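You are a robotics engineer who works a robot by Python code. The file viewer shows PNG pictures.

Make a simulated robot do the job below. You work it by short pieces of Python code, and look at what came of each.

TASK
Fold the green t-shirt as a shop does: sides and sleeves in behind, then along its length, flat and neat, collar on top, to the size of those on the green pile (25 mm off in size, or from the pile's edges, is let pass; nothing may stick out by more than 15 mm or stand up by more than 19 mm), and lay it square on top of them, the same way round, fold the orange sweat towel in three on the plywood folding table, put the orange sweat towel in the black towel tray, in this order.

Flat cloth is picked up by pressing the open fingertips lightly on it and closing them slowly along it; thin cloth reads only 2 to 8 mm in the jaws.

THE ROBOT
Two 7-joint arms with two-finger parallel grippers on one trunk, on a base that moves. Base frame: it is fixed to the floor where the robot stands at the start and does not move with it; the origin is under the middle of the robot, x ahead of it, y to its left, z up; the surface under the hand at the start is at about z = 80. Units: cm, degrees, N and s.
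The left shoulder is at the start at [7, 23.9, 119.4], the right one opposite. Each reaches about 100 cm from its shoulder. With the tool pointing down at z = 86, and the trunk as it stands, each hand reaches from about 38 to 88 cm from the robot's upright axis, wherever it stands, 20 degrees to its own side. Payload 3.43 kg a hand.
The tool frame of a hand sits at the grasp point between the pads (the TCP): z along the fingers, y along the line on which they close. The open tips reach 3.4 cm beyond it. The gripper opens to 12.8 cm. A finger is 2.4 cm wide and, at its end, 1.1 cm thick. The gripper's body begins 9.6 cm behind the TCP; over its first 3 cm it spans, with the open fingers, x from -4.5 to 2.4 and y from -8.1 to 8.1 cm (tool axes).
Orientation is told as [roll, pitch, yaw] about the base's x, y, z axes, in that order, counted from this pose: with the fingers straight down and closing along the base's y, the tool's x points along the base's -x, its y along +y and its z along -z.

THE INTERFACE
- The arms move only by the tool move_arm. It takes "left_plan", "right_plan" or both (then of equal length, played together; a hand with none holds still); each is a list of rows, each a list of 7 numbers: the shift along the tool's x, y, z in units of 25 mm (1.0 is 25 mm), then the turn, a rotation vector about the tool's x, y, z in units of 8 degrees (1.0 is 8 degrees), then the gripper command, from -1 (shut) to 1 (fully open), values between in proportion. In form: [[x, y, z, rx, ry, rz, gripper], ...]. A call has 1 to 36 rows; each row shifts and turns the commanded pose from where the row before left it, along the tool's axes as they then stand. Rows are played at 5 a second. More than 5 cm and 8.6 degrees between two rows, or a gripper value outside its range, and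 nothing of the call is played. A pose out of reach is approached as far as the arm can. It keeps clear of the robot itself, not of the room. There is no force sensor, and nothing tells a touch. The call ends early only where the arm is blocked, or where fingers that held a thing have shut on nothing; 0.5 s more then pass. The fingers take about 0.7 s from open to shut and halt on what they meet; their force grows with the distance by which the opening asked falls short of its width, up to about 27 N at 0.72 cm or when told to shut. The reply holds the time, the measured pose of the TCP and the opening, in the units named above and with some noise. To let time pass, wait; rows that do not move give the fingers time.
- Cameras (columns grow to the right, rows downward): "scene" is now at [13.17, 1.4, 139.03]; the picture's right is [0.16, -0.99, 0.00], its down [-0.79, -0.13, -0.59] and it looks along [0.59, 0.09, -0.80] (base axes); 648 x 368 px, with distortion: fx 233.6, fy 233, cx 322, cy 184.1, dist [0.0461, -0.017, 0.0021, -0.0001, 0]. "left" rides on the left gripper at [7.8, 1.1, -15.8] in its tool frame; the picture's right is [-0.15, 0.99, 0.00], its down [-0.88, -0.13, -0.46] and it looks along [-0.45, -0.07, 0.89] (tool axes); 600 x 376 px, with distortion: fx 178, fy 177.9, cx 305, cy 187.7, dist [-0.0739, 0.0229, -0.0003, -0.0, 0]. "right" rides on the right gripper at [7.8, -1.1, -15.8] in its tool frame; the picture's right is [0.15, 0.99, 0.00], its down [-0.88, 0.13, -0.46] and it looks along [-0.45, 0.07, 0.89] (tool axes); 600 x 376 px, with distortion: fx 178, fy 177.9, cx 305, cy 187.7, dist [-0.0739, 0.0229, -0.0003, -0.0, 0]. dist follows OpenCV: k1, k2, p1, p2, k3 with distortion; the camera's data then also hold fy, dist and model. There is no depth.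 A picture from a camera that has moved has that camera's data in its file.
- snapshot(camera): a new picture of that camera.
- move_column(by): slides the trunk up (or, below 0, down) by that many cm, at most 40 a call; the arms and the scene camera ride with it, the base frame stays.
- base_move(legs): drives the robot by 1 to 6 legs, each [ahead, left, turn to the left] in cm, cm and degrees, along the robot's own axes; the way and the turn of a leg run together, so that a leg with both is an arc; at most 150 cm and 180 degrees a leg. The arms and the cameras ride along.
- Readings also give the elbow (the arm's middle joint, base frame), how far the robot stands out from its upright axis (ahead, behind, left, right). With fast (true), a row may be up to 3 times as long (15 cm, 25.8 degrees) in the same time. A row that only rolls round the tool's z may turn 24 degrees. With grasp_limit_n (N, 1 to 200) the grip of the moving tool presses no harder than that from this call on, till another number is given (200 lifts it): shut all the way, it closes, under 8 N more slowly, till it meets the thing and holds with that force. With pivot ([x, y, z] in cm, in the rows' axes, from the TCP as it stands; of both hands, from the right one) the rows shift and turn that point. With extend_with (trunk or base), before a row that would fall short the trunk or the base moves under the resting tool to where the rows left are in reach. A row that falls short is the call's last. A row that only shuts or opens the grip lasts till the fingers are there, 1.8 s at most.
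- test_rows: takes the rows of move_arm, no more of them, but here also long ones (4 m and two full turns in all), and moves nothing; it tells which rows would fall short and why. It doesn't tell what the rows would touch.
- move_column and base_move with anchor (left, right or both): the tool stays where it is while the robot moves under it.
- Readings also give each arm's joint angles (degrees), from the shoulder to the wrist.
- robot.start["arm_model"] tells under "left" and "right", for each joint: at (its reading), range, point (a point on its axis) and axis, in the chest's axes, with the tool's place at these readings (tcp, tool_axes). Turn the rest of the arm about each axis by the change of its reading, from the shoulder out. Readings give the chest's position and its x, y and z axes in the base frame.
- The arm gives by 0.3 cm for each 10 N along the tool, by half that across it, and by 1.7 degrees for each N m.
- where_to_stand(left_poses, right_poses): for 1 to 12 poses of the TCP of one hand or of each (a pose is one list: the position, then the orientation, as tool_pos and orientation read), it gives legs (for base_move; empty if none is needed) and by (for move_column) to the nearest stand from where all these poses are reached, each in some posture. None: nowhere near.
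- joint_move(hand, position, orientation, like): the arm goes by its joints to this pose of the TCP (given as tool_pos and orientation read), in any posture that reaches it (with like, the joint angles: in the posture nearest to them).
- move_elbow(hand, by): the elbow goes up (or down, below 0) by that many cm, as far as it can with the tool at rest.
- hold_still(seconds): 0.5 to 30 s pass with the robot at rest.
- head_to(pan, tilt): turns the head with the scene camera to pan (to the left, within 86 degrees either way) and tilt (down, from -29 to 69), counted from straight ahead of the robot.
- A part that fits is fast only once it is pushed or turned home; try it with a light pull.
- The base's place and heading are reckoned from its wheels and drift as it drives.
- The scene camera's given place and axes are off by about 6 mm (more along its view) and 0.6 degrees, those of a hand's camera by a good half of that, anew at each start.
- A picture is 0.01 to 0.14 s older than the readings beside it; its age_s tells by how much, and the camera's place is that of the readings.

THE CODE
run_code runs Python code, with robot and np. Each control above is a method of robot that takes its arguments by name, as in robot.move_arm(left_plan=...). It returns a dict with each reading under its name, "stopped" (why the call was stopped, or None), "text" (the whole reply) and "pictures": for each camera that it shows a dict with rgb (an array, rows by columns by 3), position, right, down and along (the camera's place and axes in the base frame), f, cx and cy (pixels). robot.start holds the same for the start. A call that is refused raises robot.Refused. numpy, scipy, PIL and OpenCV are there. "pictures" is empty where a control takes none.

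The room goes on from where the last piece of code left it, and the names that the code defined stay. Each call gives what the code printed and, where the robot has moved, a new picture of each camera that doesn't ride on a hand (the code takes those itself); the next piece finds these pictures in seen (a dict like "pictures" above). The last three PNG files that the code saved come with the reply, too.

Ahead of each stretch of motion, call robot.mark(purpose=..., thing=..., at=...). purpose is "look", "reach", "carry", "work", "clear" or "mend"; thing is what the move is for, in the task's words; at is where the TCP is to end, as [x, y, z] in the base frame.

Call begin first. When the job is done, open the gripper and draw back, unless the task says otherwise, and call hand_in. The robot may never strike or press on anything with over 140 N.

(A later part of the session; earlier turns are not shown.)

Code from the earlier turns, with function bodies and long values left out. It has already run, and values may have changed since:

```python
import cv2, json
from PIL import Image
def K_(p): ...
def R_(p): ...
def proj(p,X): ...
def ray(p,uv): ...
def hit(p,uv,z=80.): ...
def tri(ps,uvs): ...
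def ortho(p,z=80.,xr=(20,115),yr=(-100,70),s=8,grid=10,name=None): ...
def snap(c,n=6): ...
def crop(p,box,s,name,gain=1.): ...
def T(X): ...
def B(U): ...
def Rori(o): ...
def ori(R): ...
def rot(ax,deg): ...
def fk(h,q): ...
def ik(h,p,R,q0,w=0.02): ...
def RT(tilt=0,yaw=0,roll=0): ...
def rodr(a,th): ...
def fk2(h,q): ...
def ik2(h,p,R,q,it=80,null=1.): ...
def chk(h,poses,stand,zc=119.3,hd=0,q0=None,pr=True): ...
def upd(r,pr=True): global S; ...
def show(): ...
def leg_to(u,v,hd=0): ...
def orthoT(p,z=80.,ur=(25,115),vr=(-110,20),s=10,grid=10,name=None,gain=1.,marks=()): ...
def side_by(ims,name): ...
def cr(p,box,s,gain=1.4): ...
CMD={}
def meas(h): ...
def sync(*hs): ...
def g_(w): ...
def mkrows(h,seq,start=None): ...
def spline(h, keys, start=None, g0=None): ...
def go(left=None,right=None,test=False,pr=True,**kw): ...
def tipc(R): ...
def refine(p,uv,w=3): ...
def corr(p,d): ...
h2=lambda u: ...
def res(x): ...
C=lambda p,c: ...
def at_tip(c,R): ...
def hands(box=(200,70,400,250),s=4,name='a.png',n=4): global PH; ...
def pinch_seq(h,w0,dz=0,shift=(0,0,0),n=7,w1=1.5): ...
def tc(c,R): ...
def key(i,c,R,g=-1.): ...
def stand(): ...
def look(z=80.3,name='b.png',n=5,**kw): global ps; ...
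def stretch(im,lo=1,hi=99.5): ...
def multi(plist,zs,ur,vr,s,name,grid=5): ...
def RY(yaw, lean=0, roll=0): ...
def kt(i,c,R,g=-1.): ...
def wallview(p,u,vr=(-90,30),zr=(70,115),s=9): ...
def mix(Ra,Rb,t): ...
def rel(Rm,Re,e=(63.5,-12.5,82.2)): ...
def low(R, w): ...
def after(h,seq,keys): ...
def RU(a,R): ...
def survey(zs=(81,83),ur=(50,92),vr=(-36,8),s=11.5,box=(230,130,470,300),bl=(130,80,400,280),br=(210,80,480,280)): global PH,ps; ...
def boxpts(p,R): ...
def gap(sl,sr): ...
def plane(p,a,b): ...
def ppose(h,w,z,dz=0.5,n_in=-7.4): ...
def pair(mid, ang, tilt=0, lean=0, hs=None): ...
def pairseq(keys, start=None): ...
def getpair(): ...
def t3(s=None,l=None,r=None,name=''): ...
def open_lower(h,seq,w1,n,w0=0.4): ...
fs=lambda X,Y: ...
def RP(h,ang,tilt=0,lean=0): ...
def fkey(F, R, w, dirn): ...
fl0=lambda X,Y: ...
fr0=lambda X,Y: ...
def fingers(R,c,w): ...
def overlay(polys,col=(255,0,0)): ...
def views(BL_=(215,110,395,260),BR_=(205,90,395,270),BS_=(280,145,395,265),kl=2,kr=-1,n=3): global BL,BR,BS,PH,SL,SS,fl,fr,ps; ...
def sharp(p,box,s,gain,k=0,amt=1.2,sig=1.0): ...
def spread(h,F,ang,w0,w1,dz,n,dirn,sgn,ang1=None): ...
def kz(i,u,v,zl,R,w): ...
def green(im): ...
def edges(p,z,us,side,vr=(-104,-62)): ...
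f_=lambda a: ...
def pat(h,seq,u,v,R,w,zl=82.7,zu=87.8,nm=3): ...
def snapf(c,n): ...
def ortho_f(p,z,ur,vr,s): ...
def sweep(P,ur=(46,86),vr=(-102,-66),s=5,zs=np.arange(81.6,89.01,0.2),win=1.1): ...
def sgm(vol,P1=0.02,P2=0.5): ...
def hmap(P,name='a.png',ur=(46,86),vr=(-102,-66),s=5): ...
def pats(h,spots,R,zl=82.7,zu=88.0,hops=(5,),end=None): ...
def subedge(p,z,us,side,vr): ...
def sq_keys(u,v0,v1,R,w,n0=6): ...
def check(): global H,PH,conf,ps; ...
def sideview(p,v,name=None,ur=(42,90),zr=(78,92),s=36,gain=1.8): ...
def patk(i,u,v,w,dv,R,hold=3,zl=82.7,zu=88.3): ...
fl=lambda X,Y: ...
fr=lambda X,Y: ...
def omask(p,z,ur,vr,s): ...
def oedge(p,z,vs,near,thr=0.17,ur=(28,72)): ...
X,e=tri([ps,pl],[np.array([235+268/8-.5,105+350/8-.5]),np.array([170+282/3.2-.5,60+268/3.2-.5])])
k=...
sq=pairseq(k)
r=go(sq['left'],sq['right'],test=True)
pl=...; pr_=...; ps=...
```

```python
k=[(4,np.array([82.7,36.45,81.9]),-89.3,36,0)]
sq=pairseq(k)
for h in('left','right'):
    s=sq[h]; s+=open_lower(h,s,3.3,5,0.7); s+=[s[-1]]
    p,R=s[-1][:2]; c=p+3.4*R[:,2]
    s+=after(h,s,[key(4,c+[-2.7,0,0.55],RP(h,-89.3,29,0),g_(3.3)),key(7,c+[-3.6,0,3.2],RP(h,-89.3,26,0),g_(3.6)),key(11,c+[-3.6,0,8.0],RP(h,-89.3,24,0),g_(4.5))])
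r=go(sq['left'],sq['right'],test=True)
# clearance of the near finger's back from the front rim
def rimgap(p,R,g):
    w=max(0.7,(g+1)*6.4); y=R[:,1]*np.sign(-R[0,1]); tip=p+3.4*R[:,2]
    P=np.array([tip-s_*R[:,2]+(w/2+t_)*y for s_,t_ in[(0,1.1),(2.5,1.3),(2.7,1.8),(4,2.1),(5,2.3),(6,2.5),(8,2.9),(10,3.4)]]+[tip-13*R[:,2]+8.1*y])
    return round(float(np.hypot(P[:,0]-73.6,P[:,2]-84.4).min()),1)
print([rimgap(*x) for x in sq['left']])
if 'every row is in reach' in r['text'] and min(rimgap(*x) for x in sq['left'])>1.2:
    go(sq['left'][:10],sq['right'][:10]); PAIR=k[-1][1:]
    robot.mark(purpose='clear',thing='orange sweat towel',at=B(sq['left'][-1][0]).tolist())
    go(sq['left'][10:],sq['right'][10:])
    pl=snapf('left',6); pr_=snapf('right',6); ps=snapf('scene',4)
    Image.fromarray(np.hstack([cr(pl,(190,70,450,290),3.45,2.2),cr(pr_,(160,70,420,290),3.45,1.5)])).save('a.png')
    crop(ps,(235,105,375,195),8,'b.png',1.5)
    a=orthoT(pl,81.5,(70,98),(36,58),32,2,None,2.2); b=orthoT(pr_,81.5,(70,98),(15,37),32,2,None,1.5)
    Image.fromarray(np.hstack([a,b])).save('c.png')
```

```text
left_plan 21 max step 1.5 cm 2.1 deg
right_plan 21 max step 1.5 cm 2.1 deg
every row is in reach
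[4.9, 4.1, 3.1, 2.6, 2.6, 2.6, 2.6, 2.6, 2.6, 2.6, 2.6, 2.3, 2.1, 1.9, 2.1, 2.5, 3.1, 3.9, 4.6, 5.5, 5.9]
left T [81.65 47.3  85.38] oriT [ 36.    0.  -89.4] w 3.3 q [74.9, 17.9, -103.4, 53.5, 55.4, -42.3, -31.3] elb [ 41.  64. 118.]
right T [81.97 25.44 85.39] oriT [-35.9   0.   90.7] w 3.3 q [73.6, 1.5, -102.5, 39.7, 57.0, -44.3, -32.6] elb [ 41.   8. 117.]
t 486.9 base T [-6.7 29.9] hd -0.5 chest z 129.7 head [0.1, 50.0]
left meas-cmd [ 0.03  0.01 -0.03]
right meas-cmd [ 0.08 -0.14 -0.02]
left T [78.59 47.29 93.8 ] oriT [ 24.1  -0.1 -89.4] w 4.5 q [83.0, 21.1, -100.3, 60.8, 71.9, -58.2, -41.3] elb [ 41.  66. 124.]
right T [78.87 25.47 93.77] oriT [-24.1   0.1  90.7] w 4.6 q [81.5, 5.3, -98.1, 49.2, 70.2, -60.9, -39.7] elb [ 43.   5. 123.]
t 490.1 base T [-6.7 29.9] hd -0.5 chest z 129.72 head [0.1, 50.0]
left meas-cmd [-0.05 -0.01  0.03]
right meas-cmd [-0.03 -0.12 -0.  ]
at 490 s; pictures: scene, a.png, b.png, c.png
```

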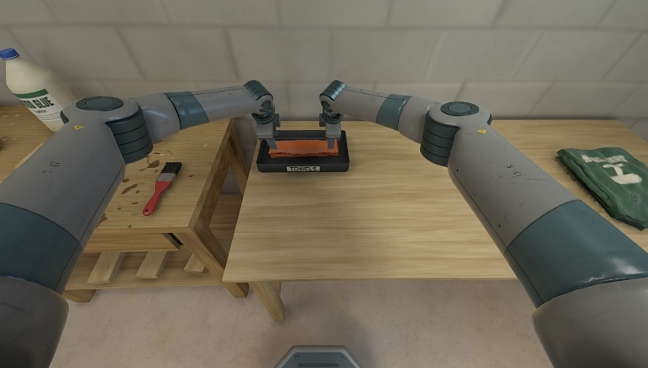

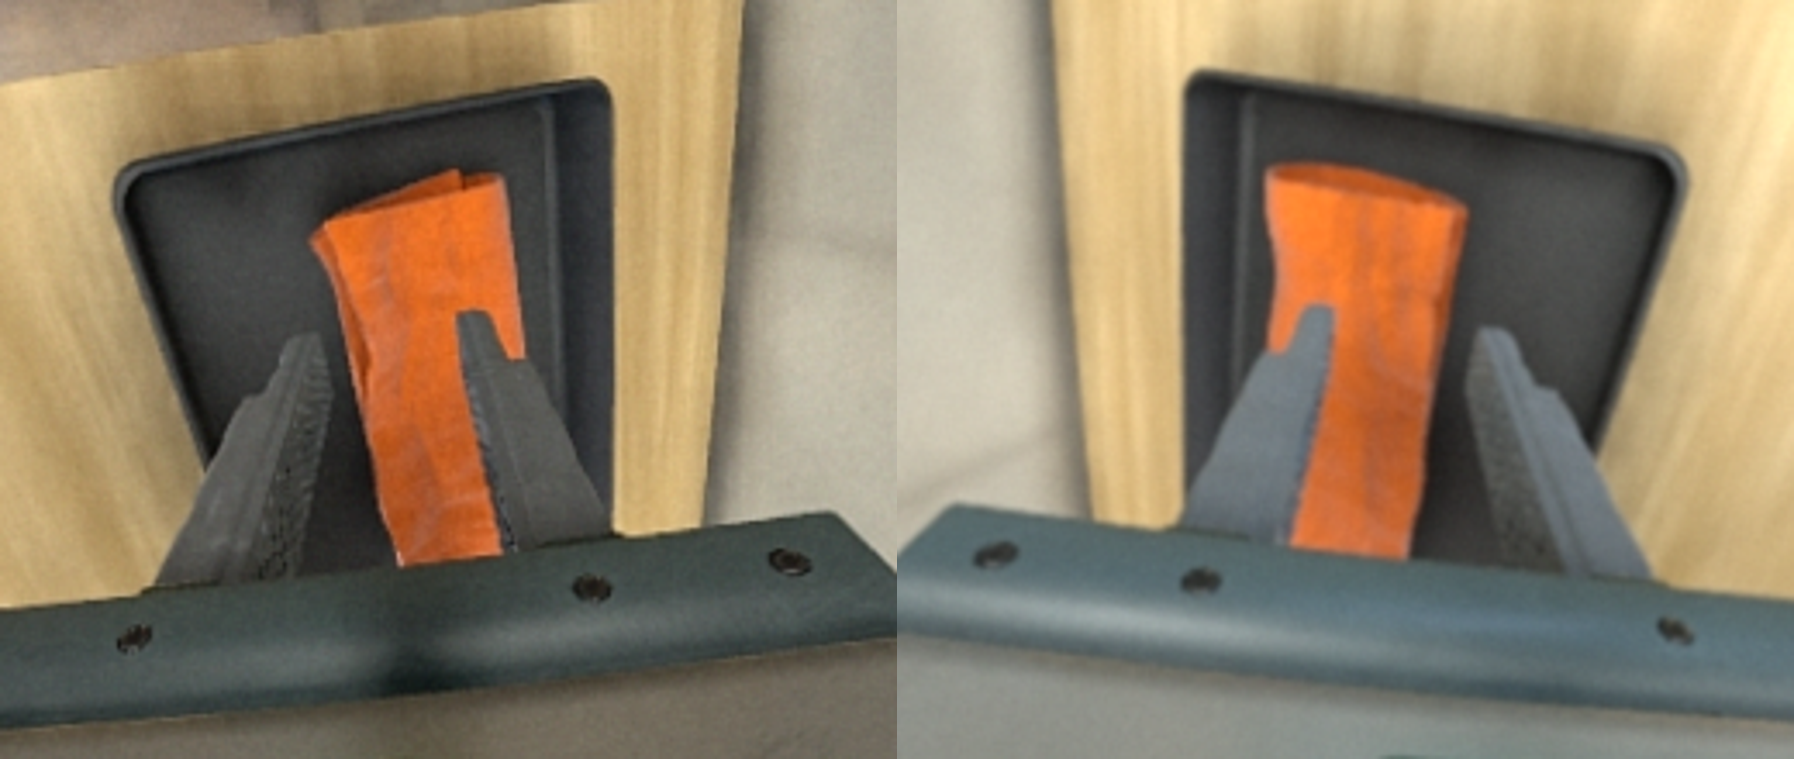

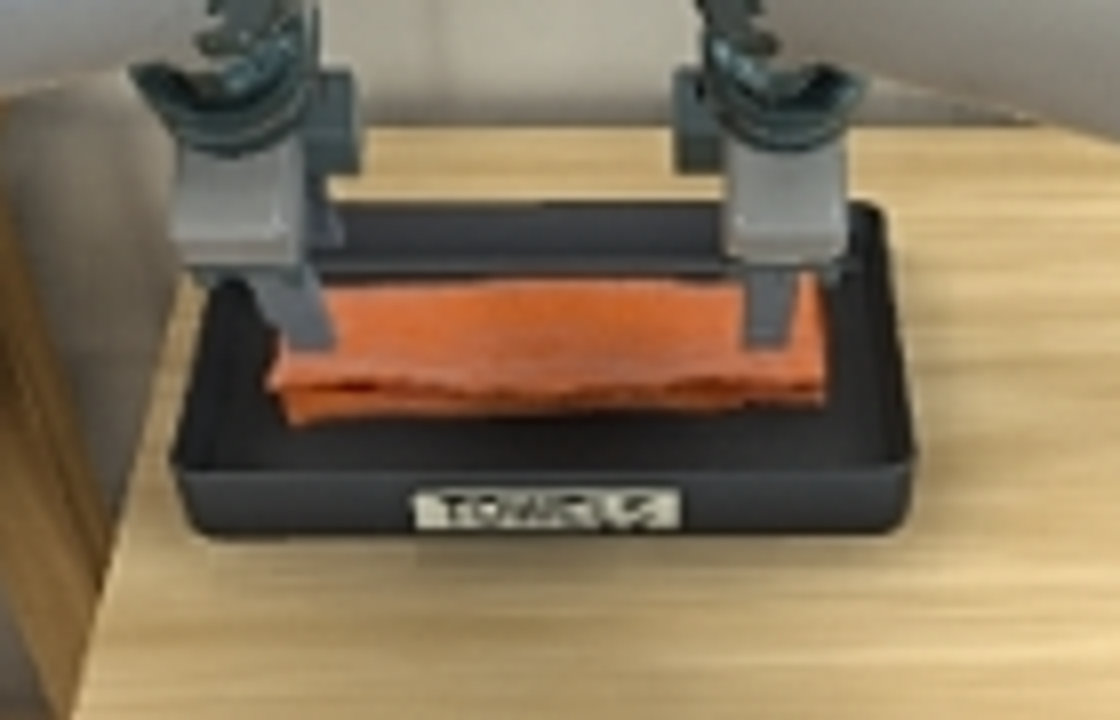

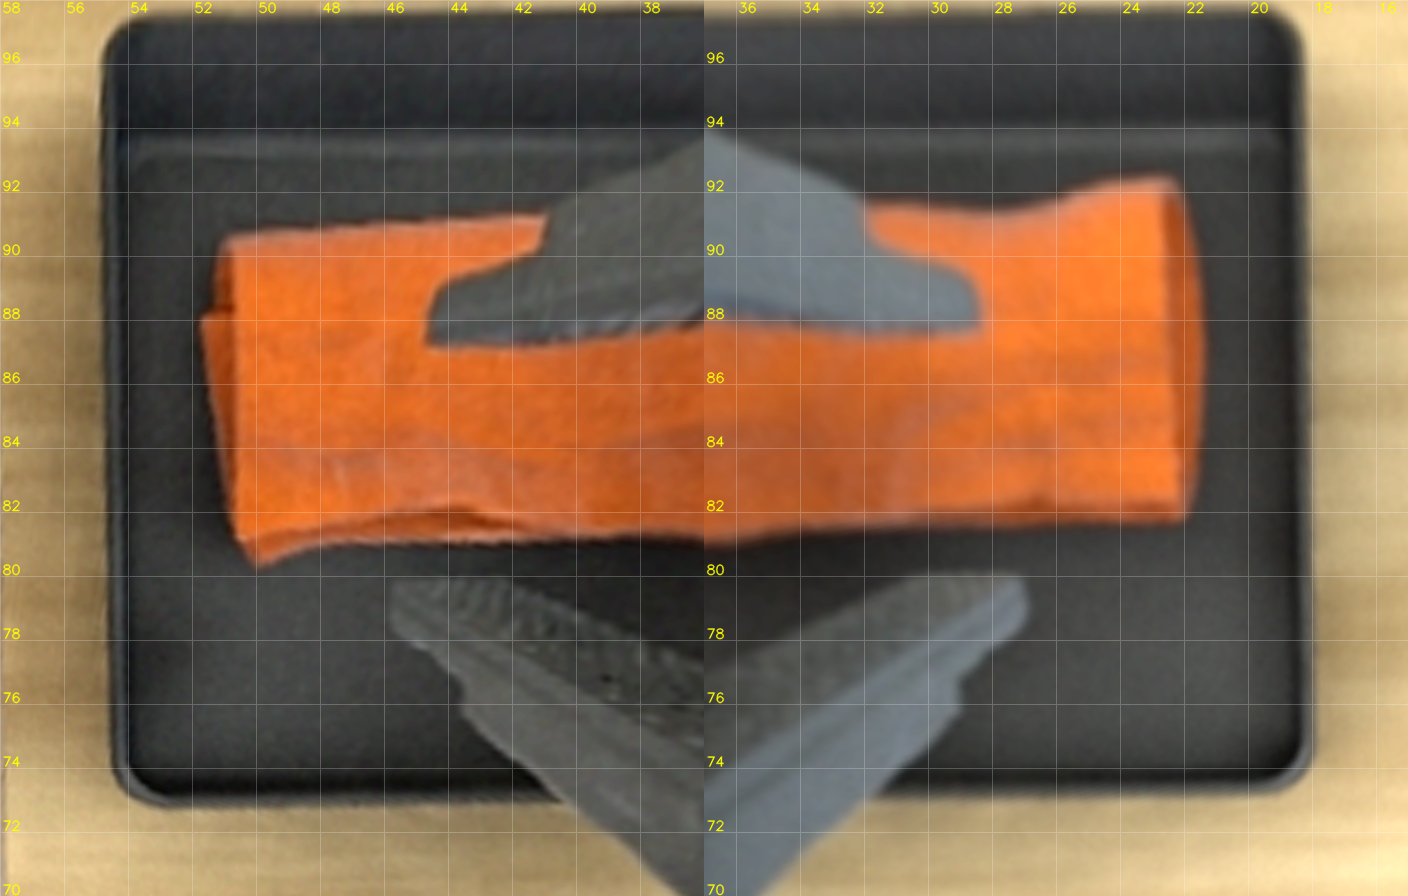

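```python
pl=snapf('left',10); pr_=snapf('right',10); ps=snapf('scene',12)
fS=lambda x,y:np.array([235+x/8-.5,105+y/8-.5]); fL=lambda x,y:np.array([190+x/3.45-.5,70+y/3.45-.5]); fR=lambda x,y:np.array([160+(x-897)/3.45-.5,70+y/3.45-.5])
for n,P,U in[('top flap near-left',[ps,pl],[fS(268,383),fL(326,226)]),('lower fold near-left',[ps,pl],[fS(290,415),fL(311,240)]),('top flap near-right',[ps,pr_],[fS(825,385),fR(1455,212)]),('far-right fold',[ps,pr_],[fS(812,274),fR(1268,178)])]:
    X,e=tri(P,U); print(n,T(X).round(1),[x.tolist() for x in e])
# the top flap's near edge and the far fold: scene against hand cameras at several heights
def prof(p,z,v,gain=1):
    o=ortho_f(p,z,(76,96),(v-0.5,v+0.5),20); return o.mean(1)
for v,ph in[(49,pl),(45,pl),(42,pl),(31,pr_),(27,pr_),(24,pr_)]:
    o=[]
    for z in(81,82,83,84):
        e=[]
        for p in(ps,ph):
            q=prof(p,z,v); r_=q[:,0]-q[:,2]; m=np.where(r_>0.5*np.percentile(r_,75))[0]; e.append(96-m[0]/20)
        o.append((z,round(e[0],1),round(e[1],1)))
    print(v,'far edge (z, scene, hand)',o)
crop(ps,(255,125,355,175),14,'b.png',1.4)
ims=[orthoT(p,82.5,(77,95),(18,55),30,2,None,g) for p,g in((ps,1.4),(pl,1.7),(pr_,1.2))]
Image.fromarray(np.vstack(ims)).save('c.png')
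```

```text
top flap near-left [80.5 50.8 83.8] [[-0.0, 0.0], [-0.0, -0.0]]
lower fold near-left [80.3 50.  81.7] [[-0.0, 0.0], [0.1, 0.1]]
top flap near-right [81.9 22.  82.8] [[-0.2, -0.1], [0.4, -0.7]]
far-right fold [91.3 22.3 82.7] [[-0.4, -0.3], [0.9, -1.1]]
49 far edge (z, scene, hand) [(81, np.float64(91.7), np.float64(90.9)), (82, np.float64(90.6), np.float64(90.2)), (83, np.float64(89.0), np.float64(89.6)), (84, np.float64(96.0), np.float64(89.0))]
45 far edge (z, scene, hand) [(81, np.float64(91.9), np.float64(91.2)), (82, np.float64(90.7), np.float64(90.6)), (83, np.float64(89.4), np.float64(90.0)), (84, np.float64(88.2), np.float64(96.0))]
42 far edge (z, scene, hand) [(81, np.float64(92.0), np.float64(91.5)), (82, np.float64(90.8), np.float64(90.9)), (83, np.float64(89.6), np.float64(90.2)), (84, np.float64(88.4), np.float64(96.0))]
31 far edge (z, scene, hand) [(81, np.float64(92.6), np.float64(91.9)), (82, np.float64(91.4), np.float64(91.2)), (83, np.float64(90.2), np.float64(90.4)), (84, np.float64(88.9), np.float64(96.0))]
27 far edge (z, scene, hand) [(81, np.float64(92.2), np.float64(91.6)), (82, np.float64(91.0), np.float64(90.9)), (83, np.float64(89.8), np.float64(90.2)), (84, np.float64(88.6), np.float64(96.0))]
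24 far edge (z, scene, hand) [(81, np.float64(87.9), np.float64(92.4)), (82, np.float64(86.9), np.float64(91.8)), (83, np.float64(86.0), np.float64(91.0)), (84, np.float64(85.4), np.float64(90.3))]
at 490 s; pictures: b.png, c.png
```

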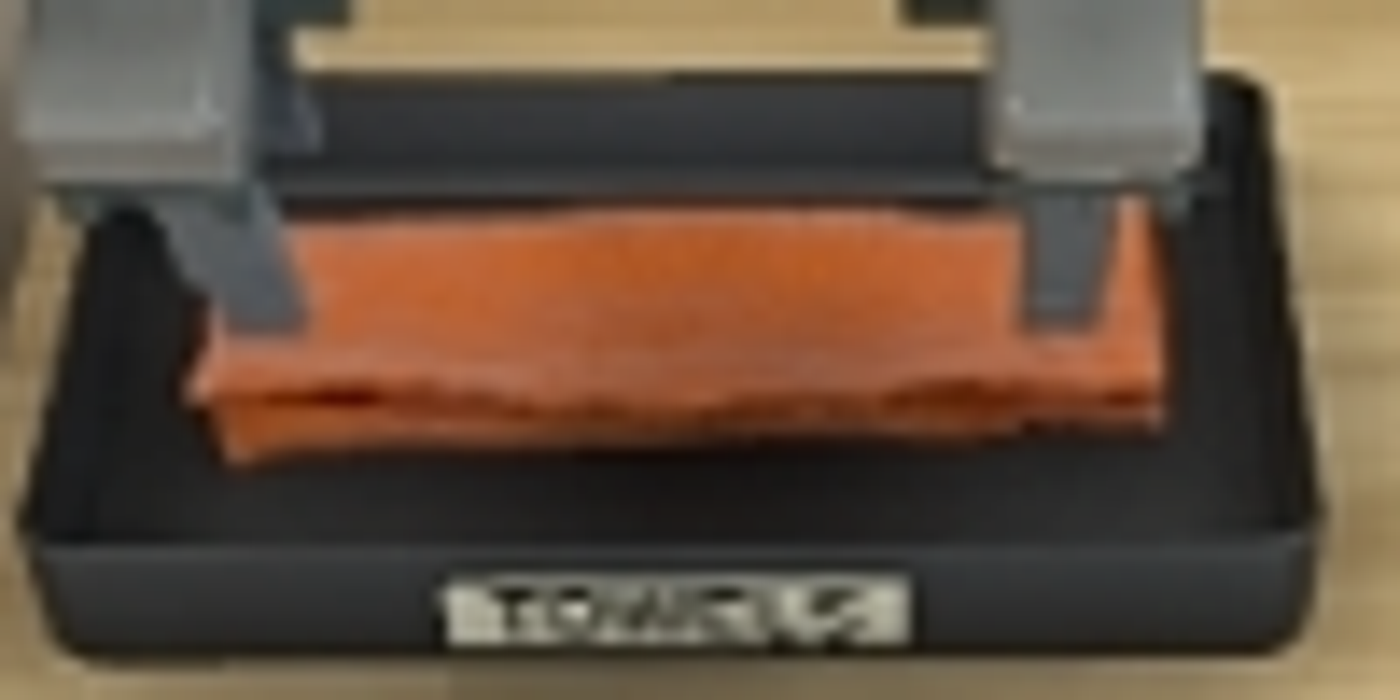

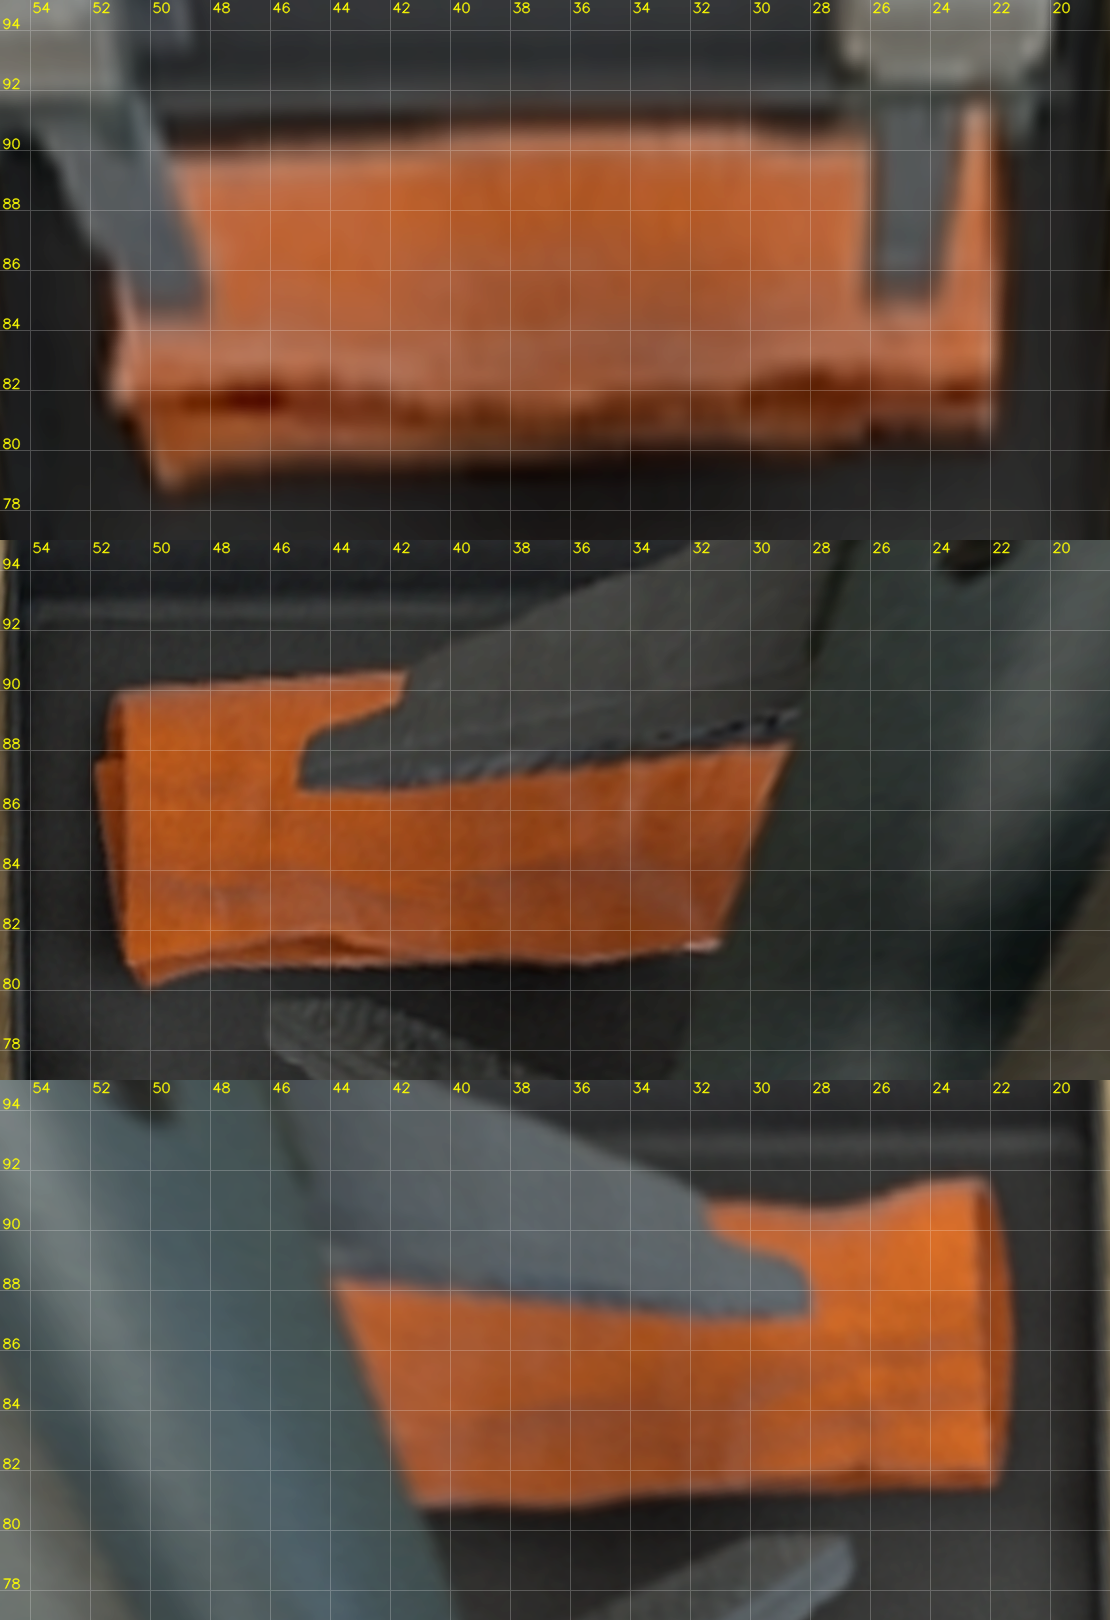

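```python
sq={}
for h,u,v in(('left',82.45,48.5),('right',83.55,27.3)):
    R=RP(h,-89.3,30,0); w=0.4
    sq[h]=spline(h,[kz(5,u,v,85.6,R,w),kz(9,u,v,81.2,R,w),kz(13,u,v,81.2,R,w),kz(17,u,v,85.4,R,w),kz(21,u-3.0,v,90.0,RP(h,-89.3,26,0),w)])
    sq[h]=[(p,R_,g if i<17 else g_(0.4+(i-16)*1.1)) for i,(p,R_,g) in enumerate(sq[h])]
r=go(sq['left'],sq['right'],test=True); print([rimgap(*x) for x in sq['left']],min(gap(sq['left'],sq['right'])))
if 'every row is in reach' in r['text']:
    robot.mark(purpose='work',thing='orange sweat towel',at=B(sq['left'][10][0]).tolist())
    go(sq['left'][:12],sq['right'][:12])
    robot.mark(purpose='clear',thing='orange sweat towel',at=B(sq['left'][-1][0]).tolist())
    go(sq['left'][12:],sq['right'][12:])
    pl=snapf('left',8); pr_=snapf('right',8); ps=snapf('scene',10)
    Image.fromarray(np.hstack([cr(pl,(190,70,450,290),3.45,2.0),cr(pr_,(160,70,420,290),3.45,1.4)])).save('a.png')
    crop(ps,(255,125,355,175),14,'b.png',1.4)
    ims=[orthoT(p,82.5,(77,95),(18,55),30,2,None,g) for p,g in((ps,1.4),(pl,1.7),(pr_,1.2))]
    Image.fromarray(np.vstack(ims)).save('c.png')
```

```text
left_plan 21 max step 1.7 cm 1.6 deg
right_plan 21 max step 1.7 cm 1.6 deg
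every row is in reach
[6.2, 6.5, 6.7, 6.6, 6.3, 5.4, 4.5, 3.8, 3.4, 3.4, 3.4, 3.4, 3.4, 3.8, 4.4, 5.3, 6.1, 6.3, 6.2, 5.7, 5.4] 12.2
left T [80.76 48.5  85.12] oriT [ 30.5  -0.1 -89.3] w 0.3 q [75.3, 17.7, -102.5, 50.6, 64.9, -45.0, -40.4] elb [ 41.  64. 118.]
right T [82.15 27.29 85.02] oriT [-30.1   0.2  90.7] w 0.35 q [71.7, -9.1, -95.3, 16.9, 68.5, -46.0, -54.0] elb [ 40.  16. 116.]
t 492.6 base T [-6.7 29.9] hd -0.5 chest z 129.66 head [0.1, 50.0]
left meas-cmd [0.01 0.02 0.33]
right meas-cmd [0.3  0.01 0.23]
left T [77.93 48.49 93.59] oriT [ 25.9  -0.1 -89.3] w 4.83 q [83.4, 23.8, -101.9, 65.4, 69.2, -56.4, -37.7] elb [ 41.  68. 124.]
right T [79.08 27.16 93.62] oriT [-26.1   0.2  90.5] w 4.83 q [81.7, 3.7, -99.7, 48.9, 68.8, -59.4, -36.8] elb [ 43.   6. 123.]
t 495.1 base T [-6.7 29.9] hd -0.5 chest z 129.66 head [0.1, 50.0]
left meas-cmd [-0.03  0.01 -0.04]
right meas-cmd [ 0.02 -0.12 -0.01]
at 495 s; pictures: scene, a.png, b.png, c.png
```

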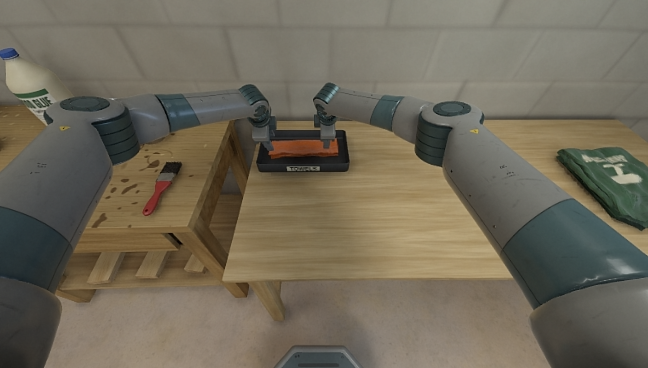

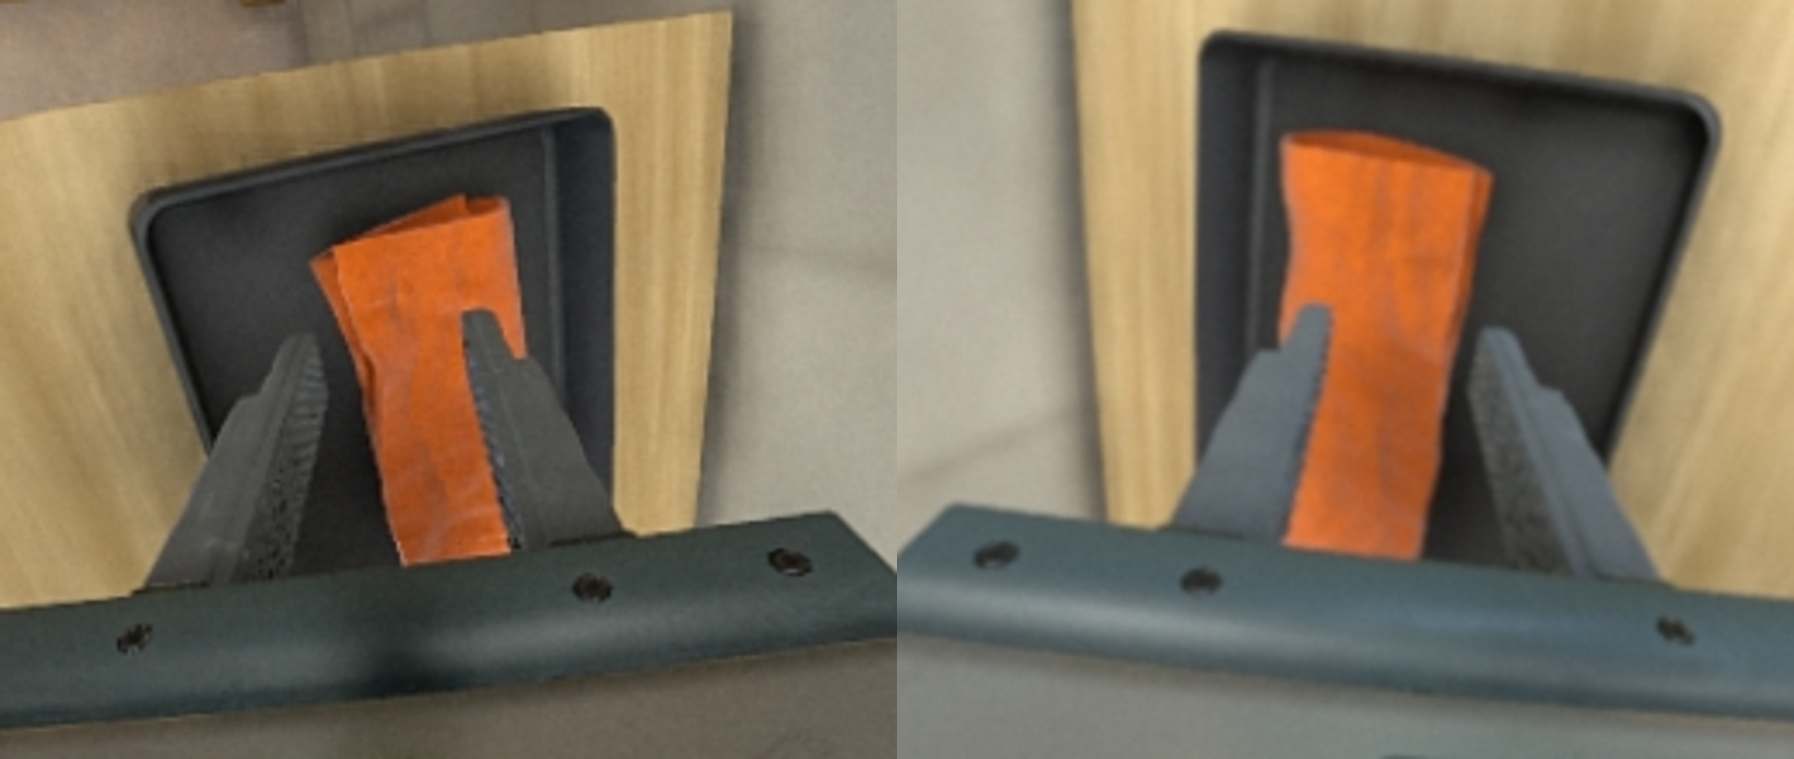

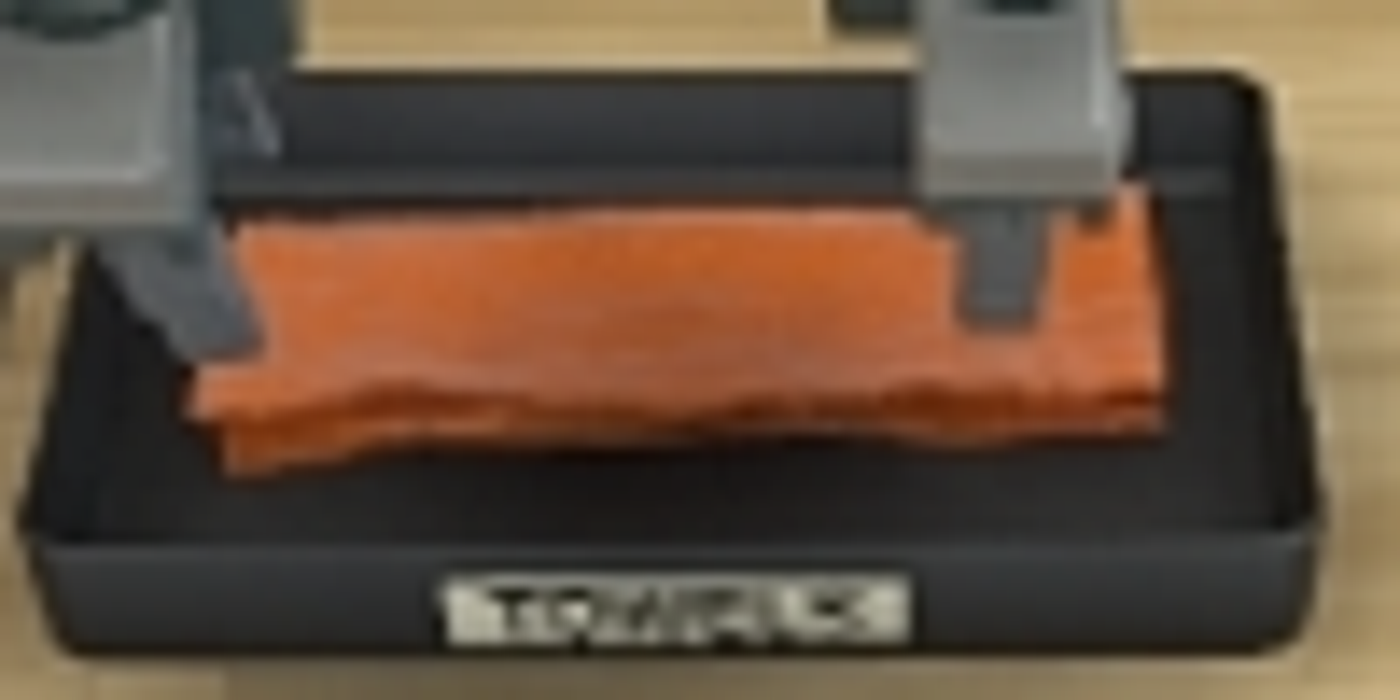

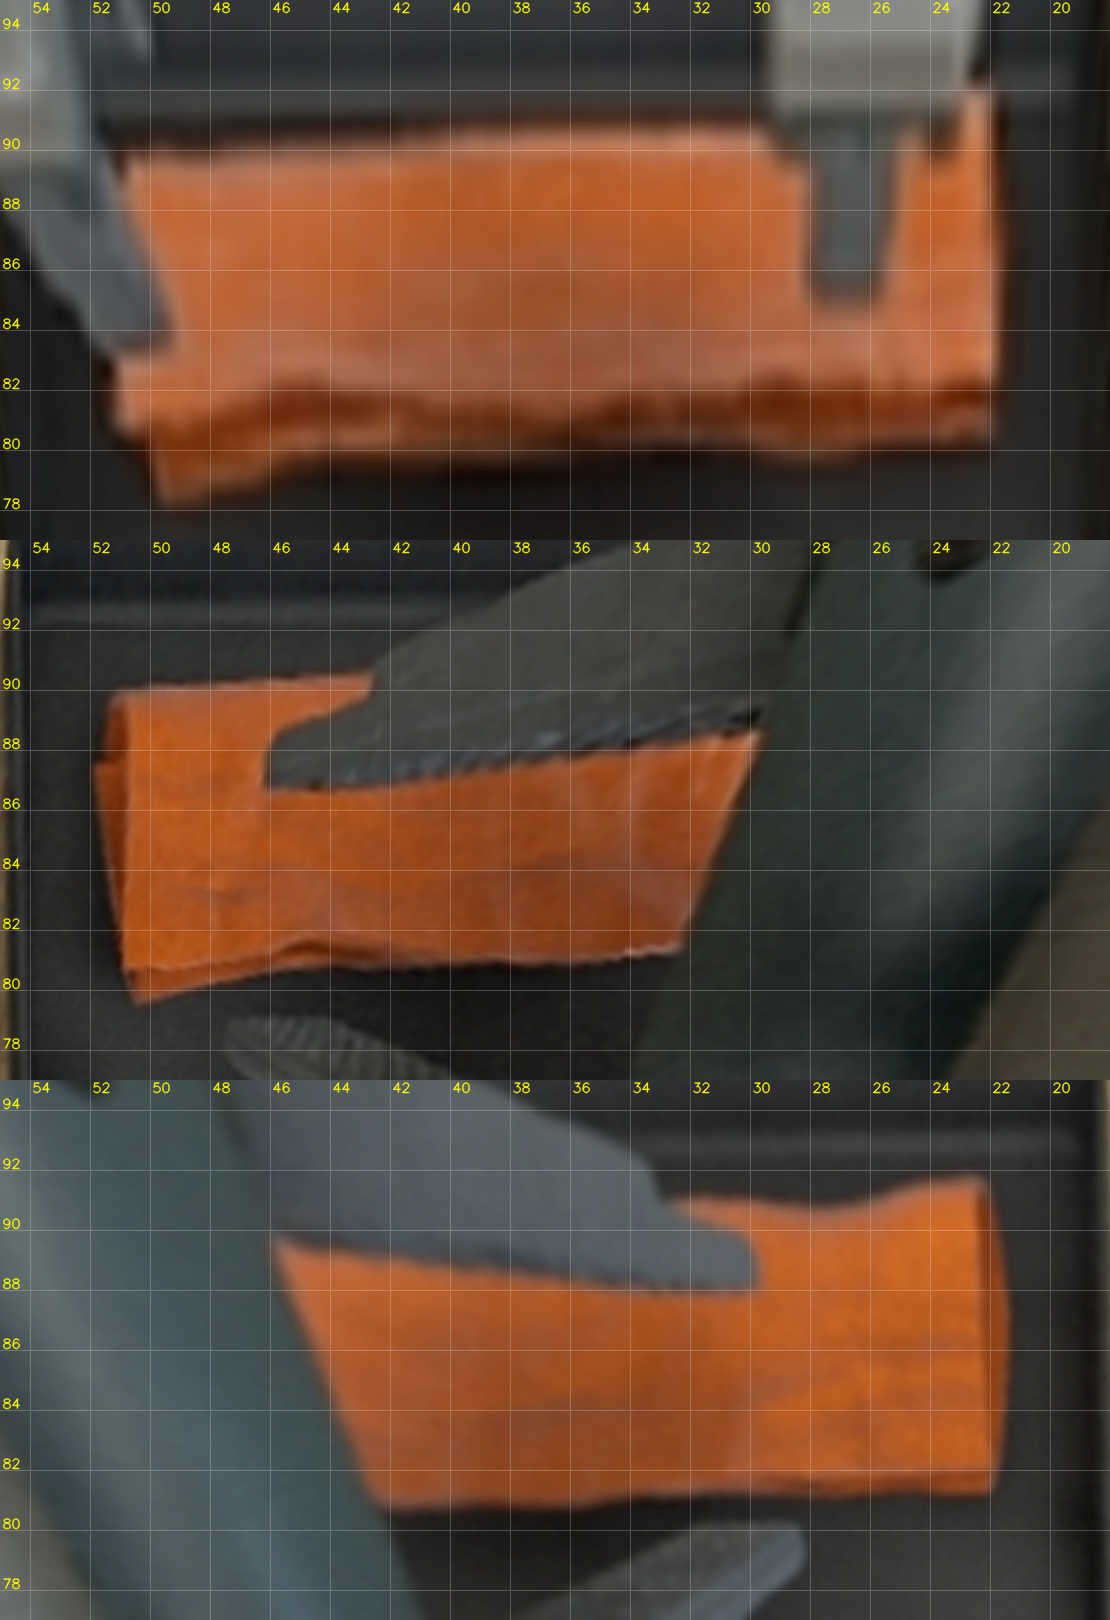

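```python
sq={}
for h,v in(('left',54.0),('right',14.0)):
    p,R=CMD[h]; c=p+3.4*R[:,2]
    sq[h]=spline(h,[key(4,(c[0]-6,c[1]+(v-c[1])*0.15,95.5),RP(h,-89.3,21,0),g_(8)),key(14,(48,v,101),RP(h,-89.3,3,4),1.0)])
r=go(sq['left'],sq['right'],test=True)
if 'every row is in reach' in r['text']:
    robot.mark(purpose='clear',thing='orange sweat towel',at=B(sq['left'][-1][0]).tolist())
    go(sq['left'],sq['right'])
    ps=snapf('scene',8); pl=snapf('left',4); pr_=snapf('right',4)
    Image.fromarray(cv2.resize(ps['rgb'],None,fx=2.5,fy=2.5,interpolation=cv2.INTER_CUBIC)).save('a.png')
    Image.fromarray(np.hstack([cv2.resize(pl['rgb'],None,fx=1.5,fy=1.5),cv2.resize(pr_['rgb'],None,fx=1.5,fy=1.5)])).save('b.png')
    orthoT(ps,82.3,(68,102),(12,60),22,5,'c.png',1.4)
```

```text
left_plan 14 max step 3.2 cm 2.3 deg
right_plan 14 max step 3.6 cm 2.3 deg
every row is in reach
left T [ 47.71  54.23 104.38] oriT [  3.   -3.9 -89.4] w 12.8 q [95.3, 51.9, -99.6, 118.6, 88.7, -78.9, -22.2] elb [ 30.  85. 132.]
right T [ 47.79  13.78 104.36] oriT [-3.1 -3.6 90.8] w 12.8 q [91.8, 40.3, -95.0, 117.1, 87.1, -81.6, -14.2] elb [ 35. -20. 130.]
t 499.0 base T [-6.7 29.9] hd -0.5 chest z 129.68 head [0.1, 50.0]
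left meas-cmd [-0.11  0.   -0.01]
right meas-cmd [-0.04  0.02 -0.03]
at 499 s; pictures: scene, a.png, b.png, c.png
```

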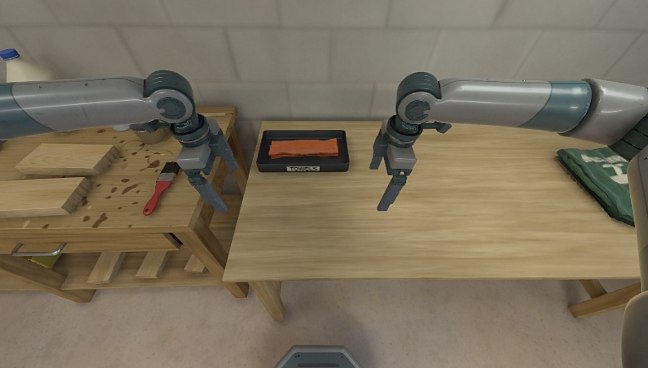

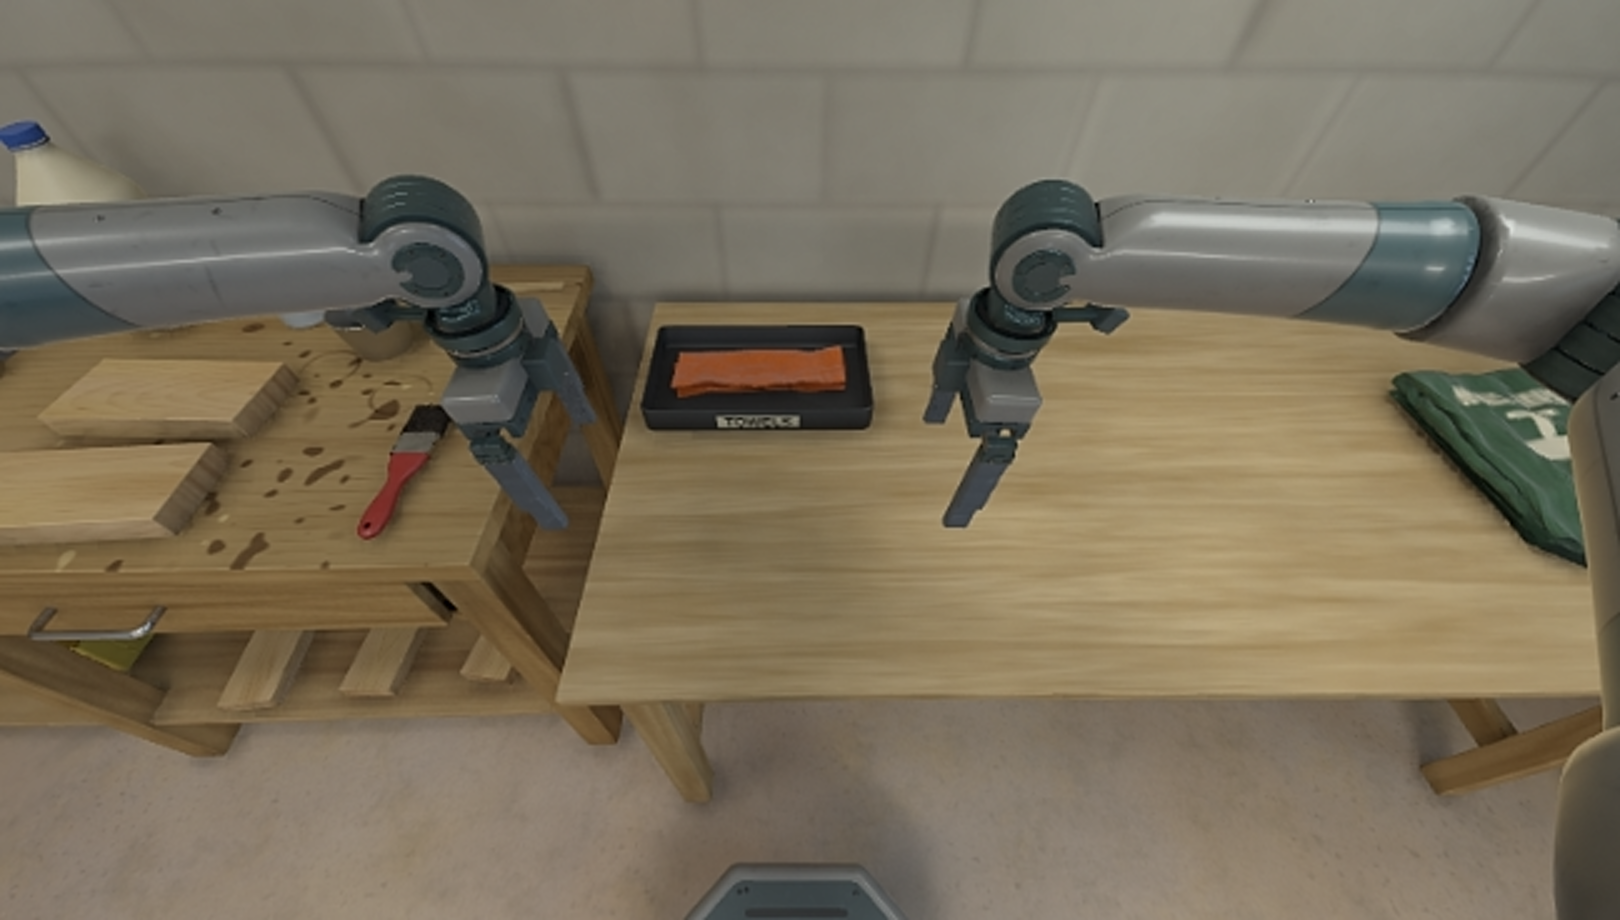

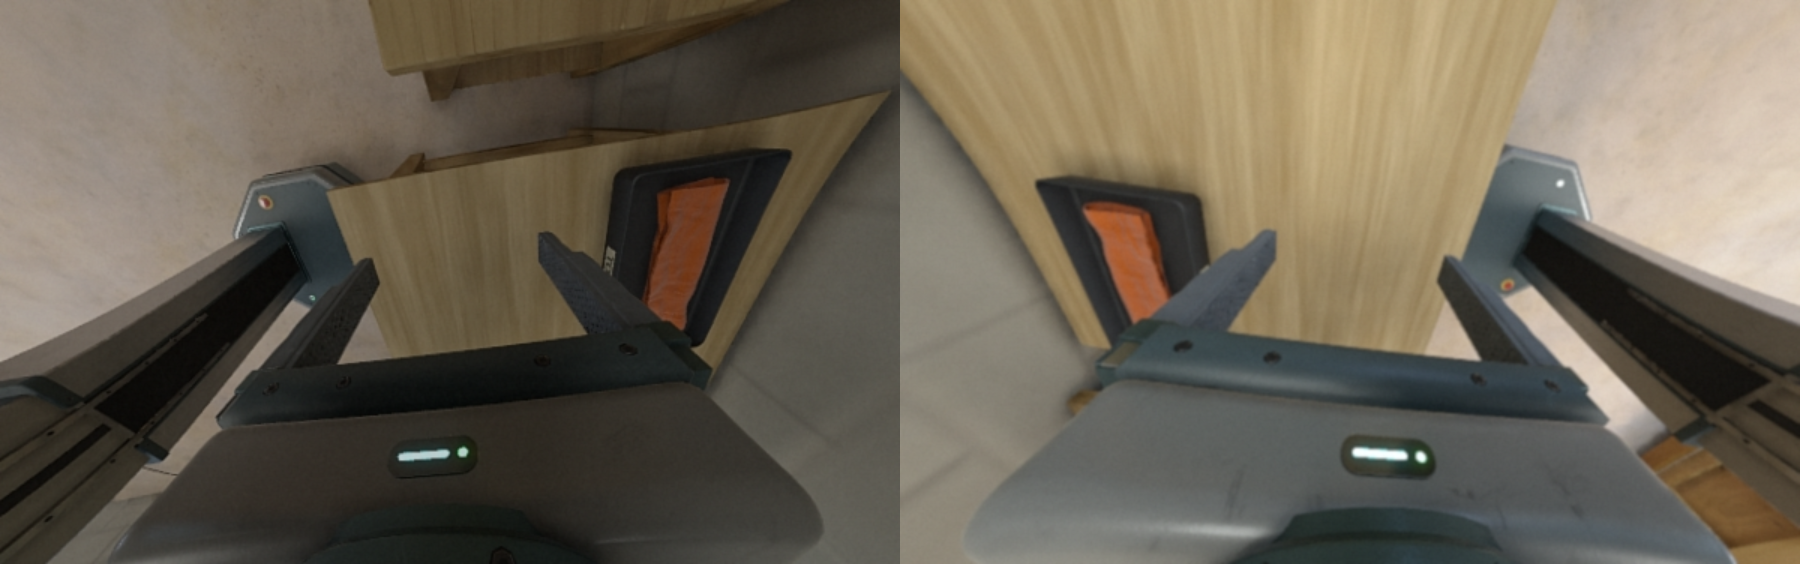

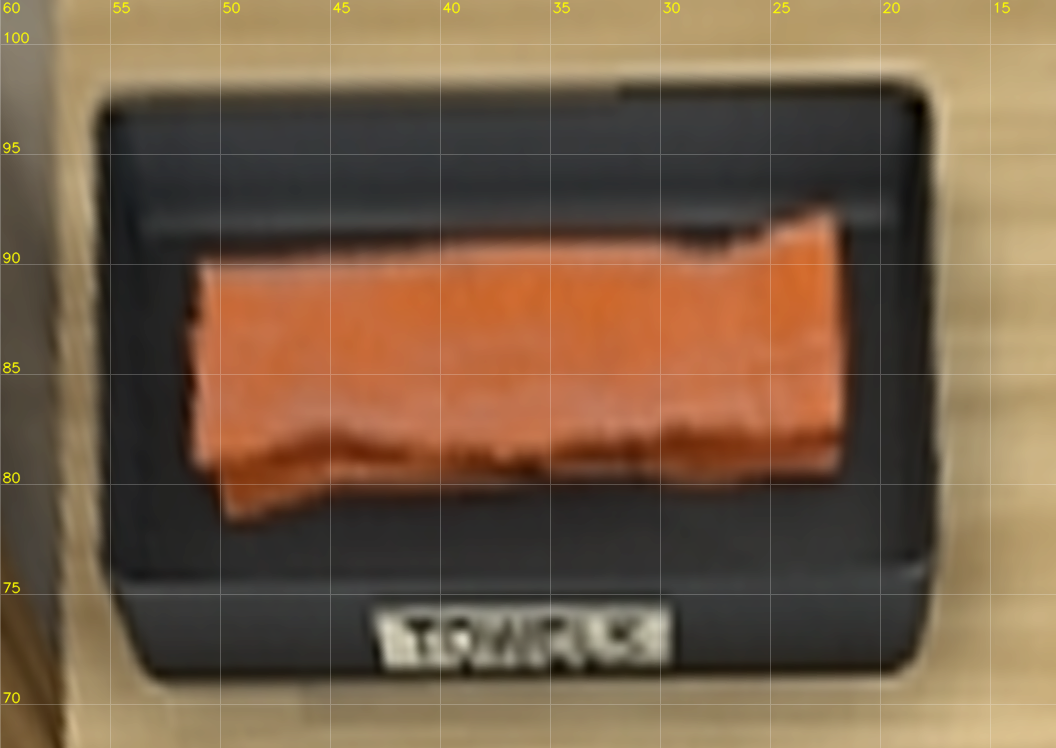

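Request:
hand_in()

```text
Handed in.
```

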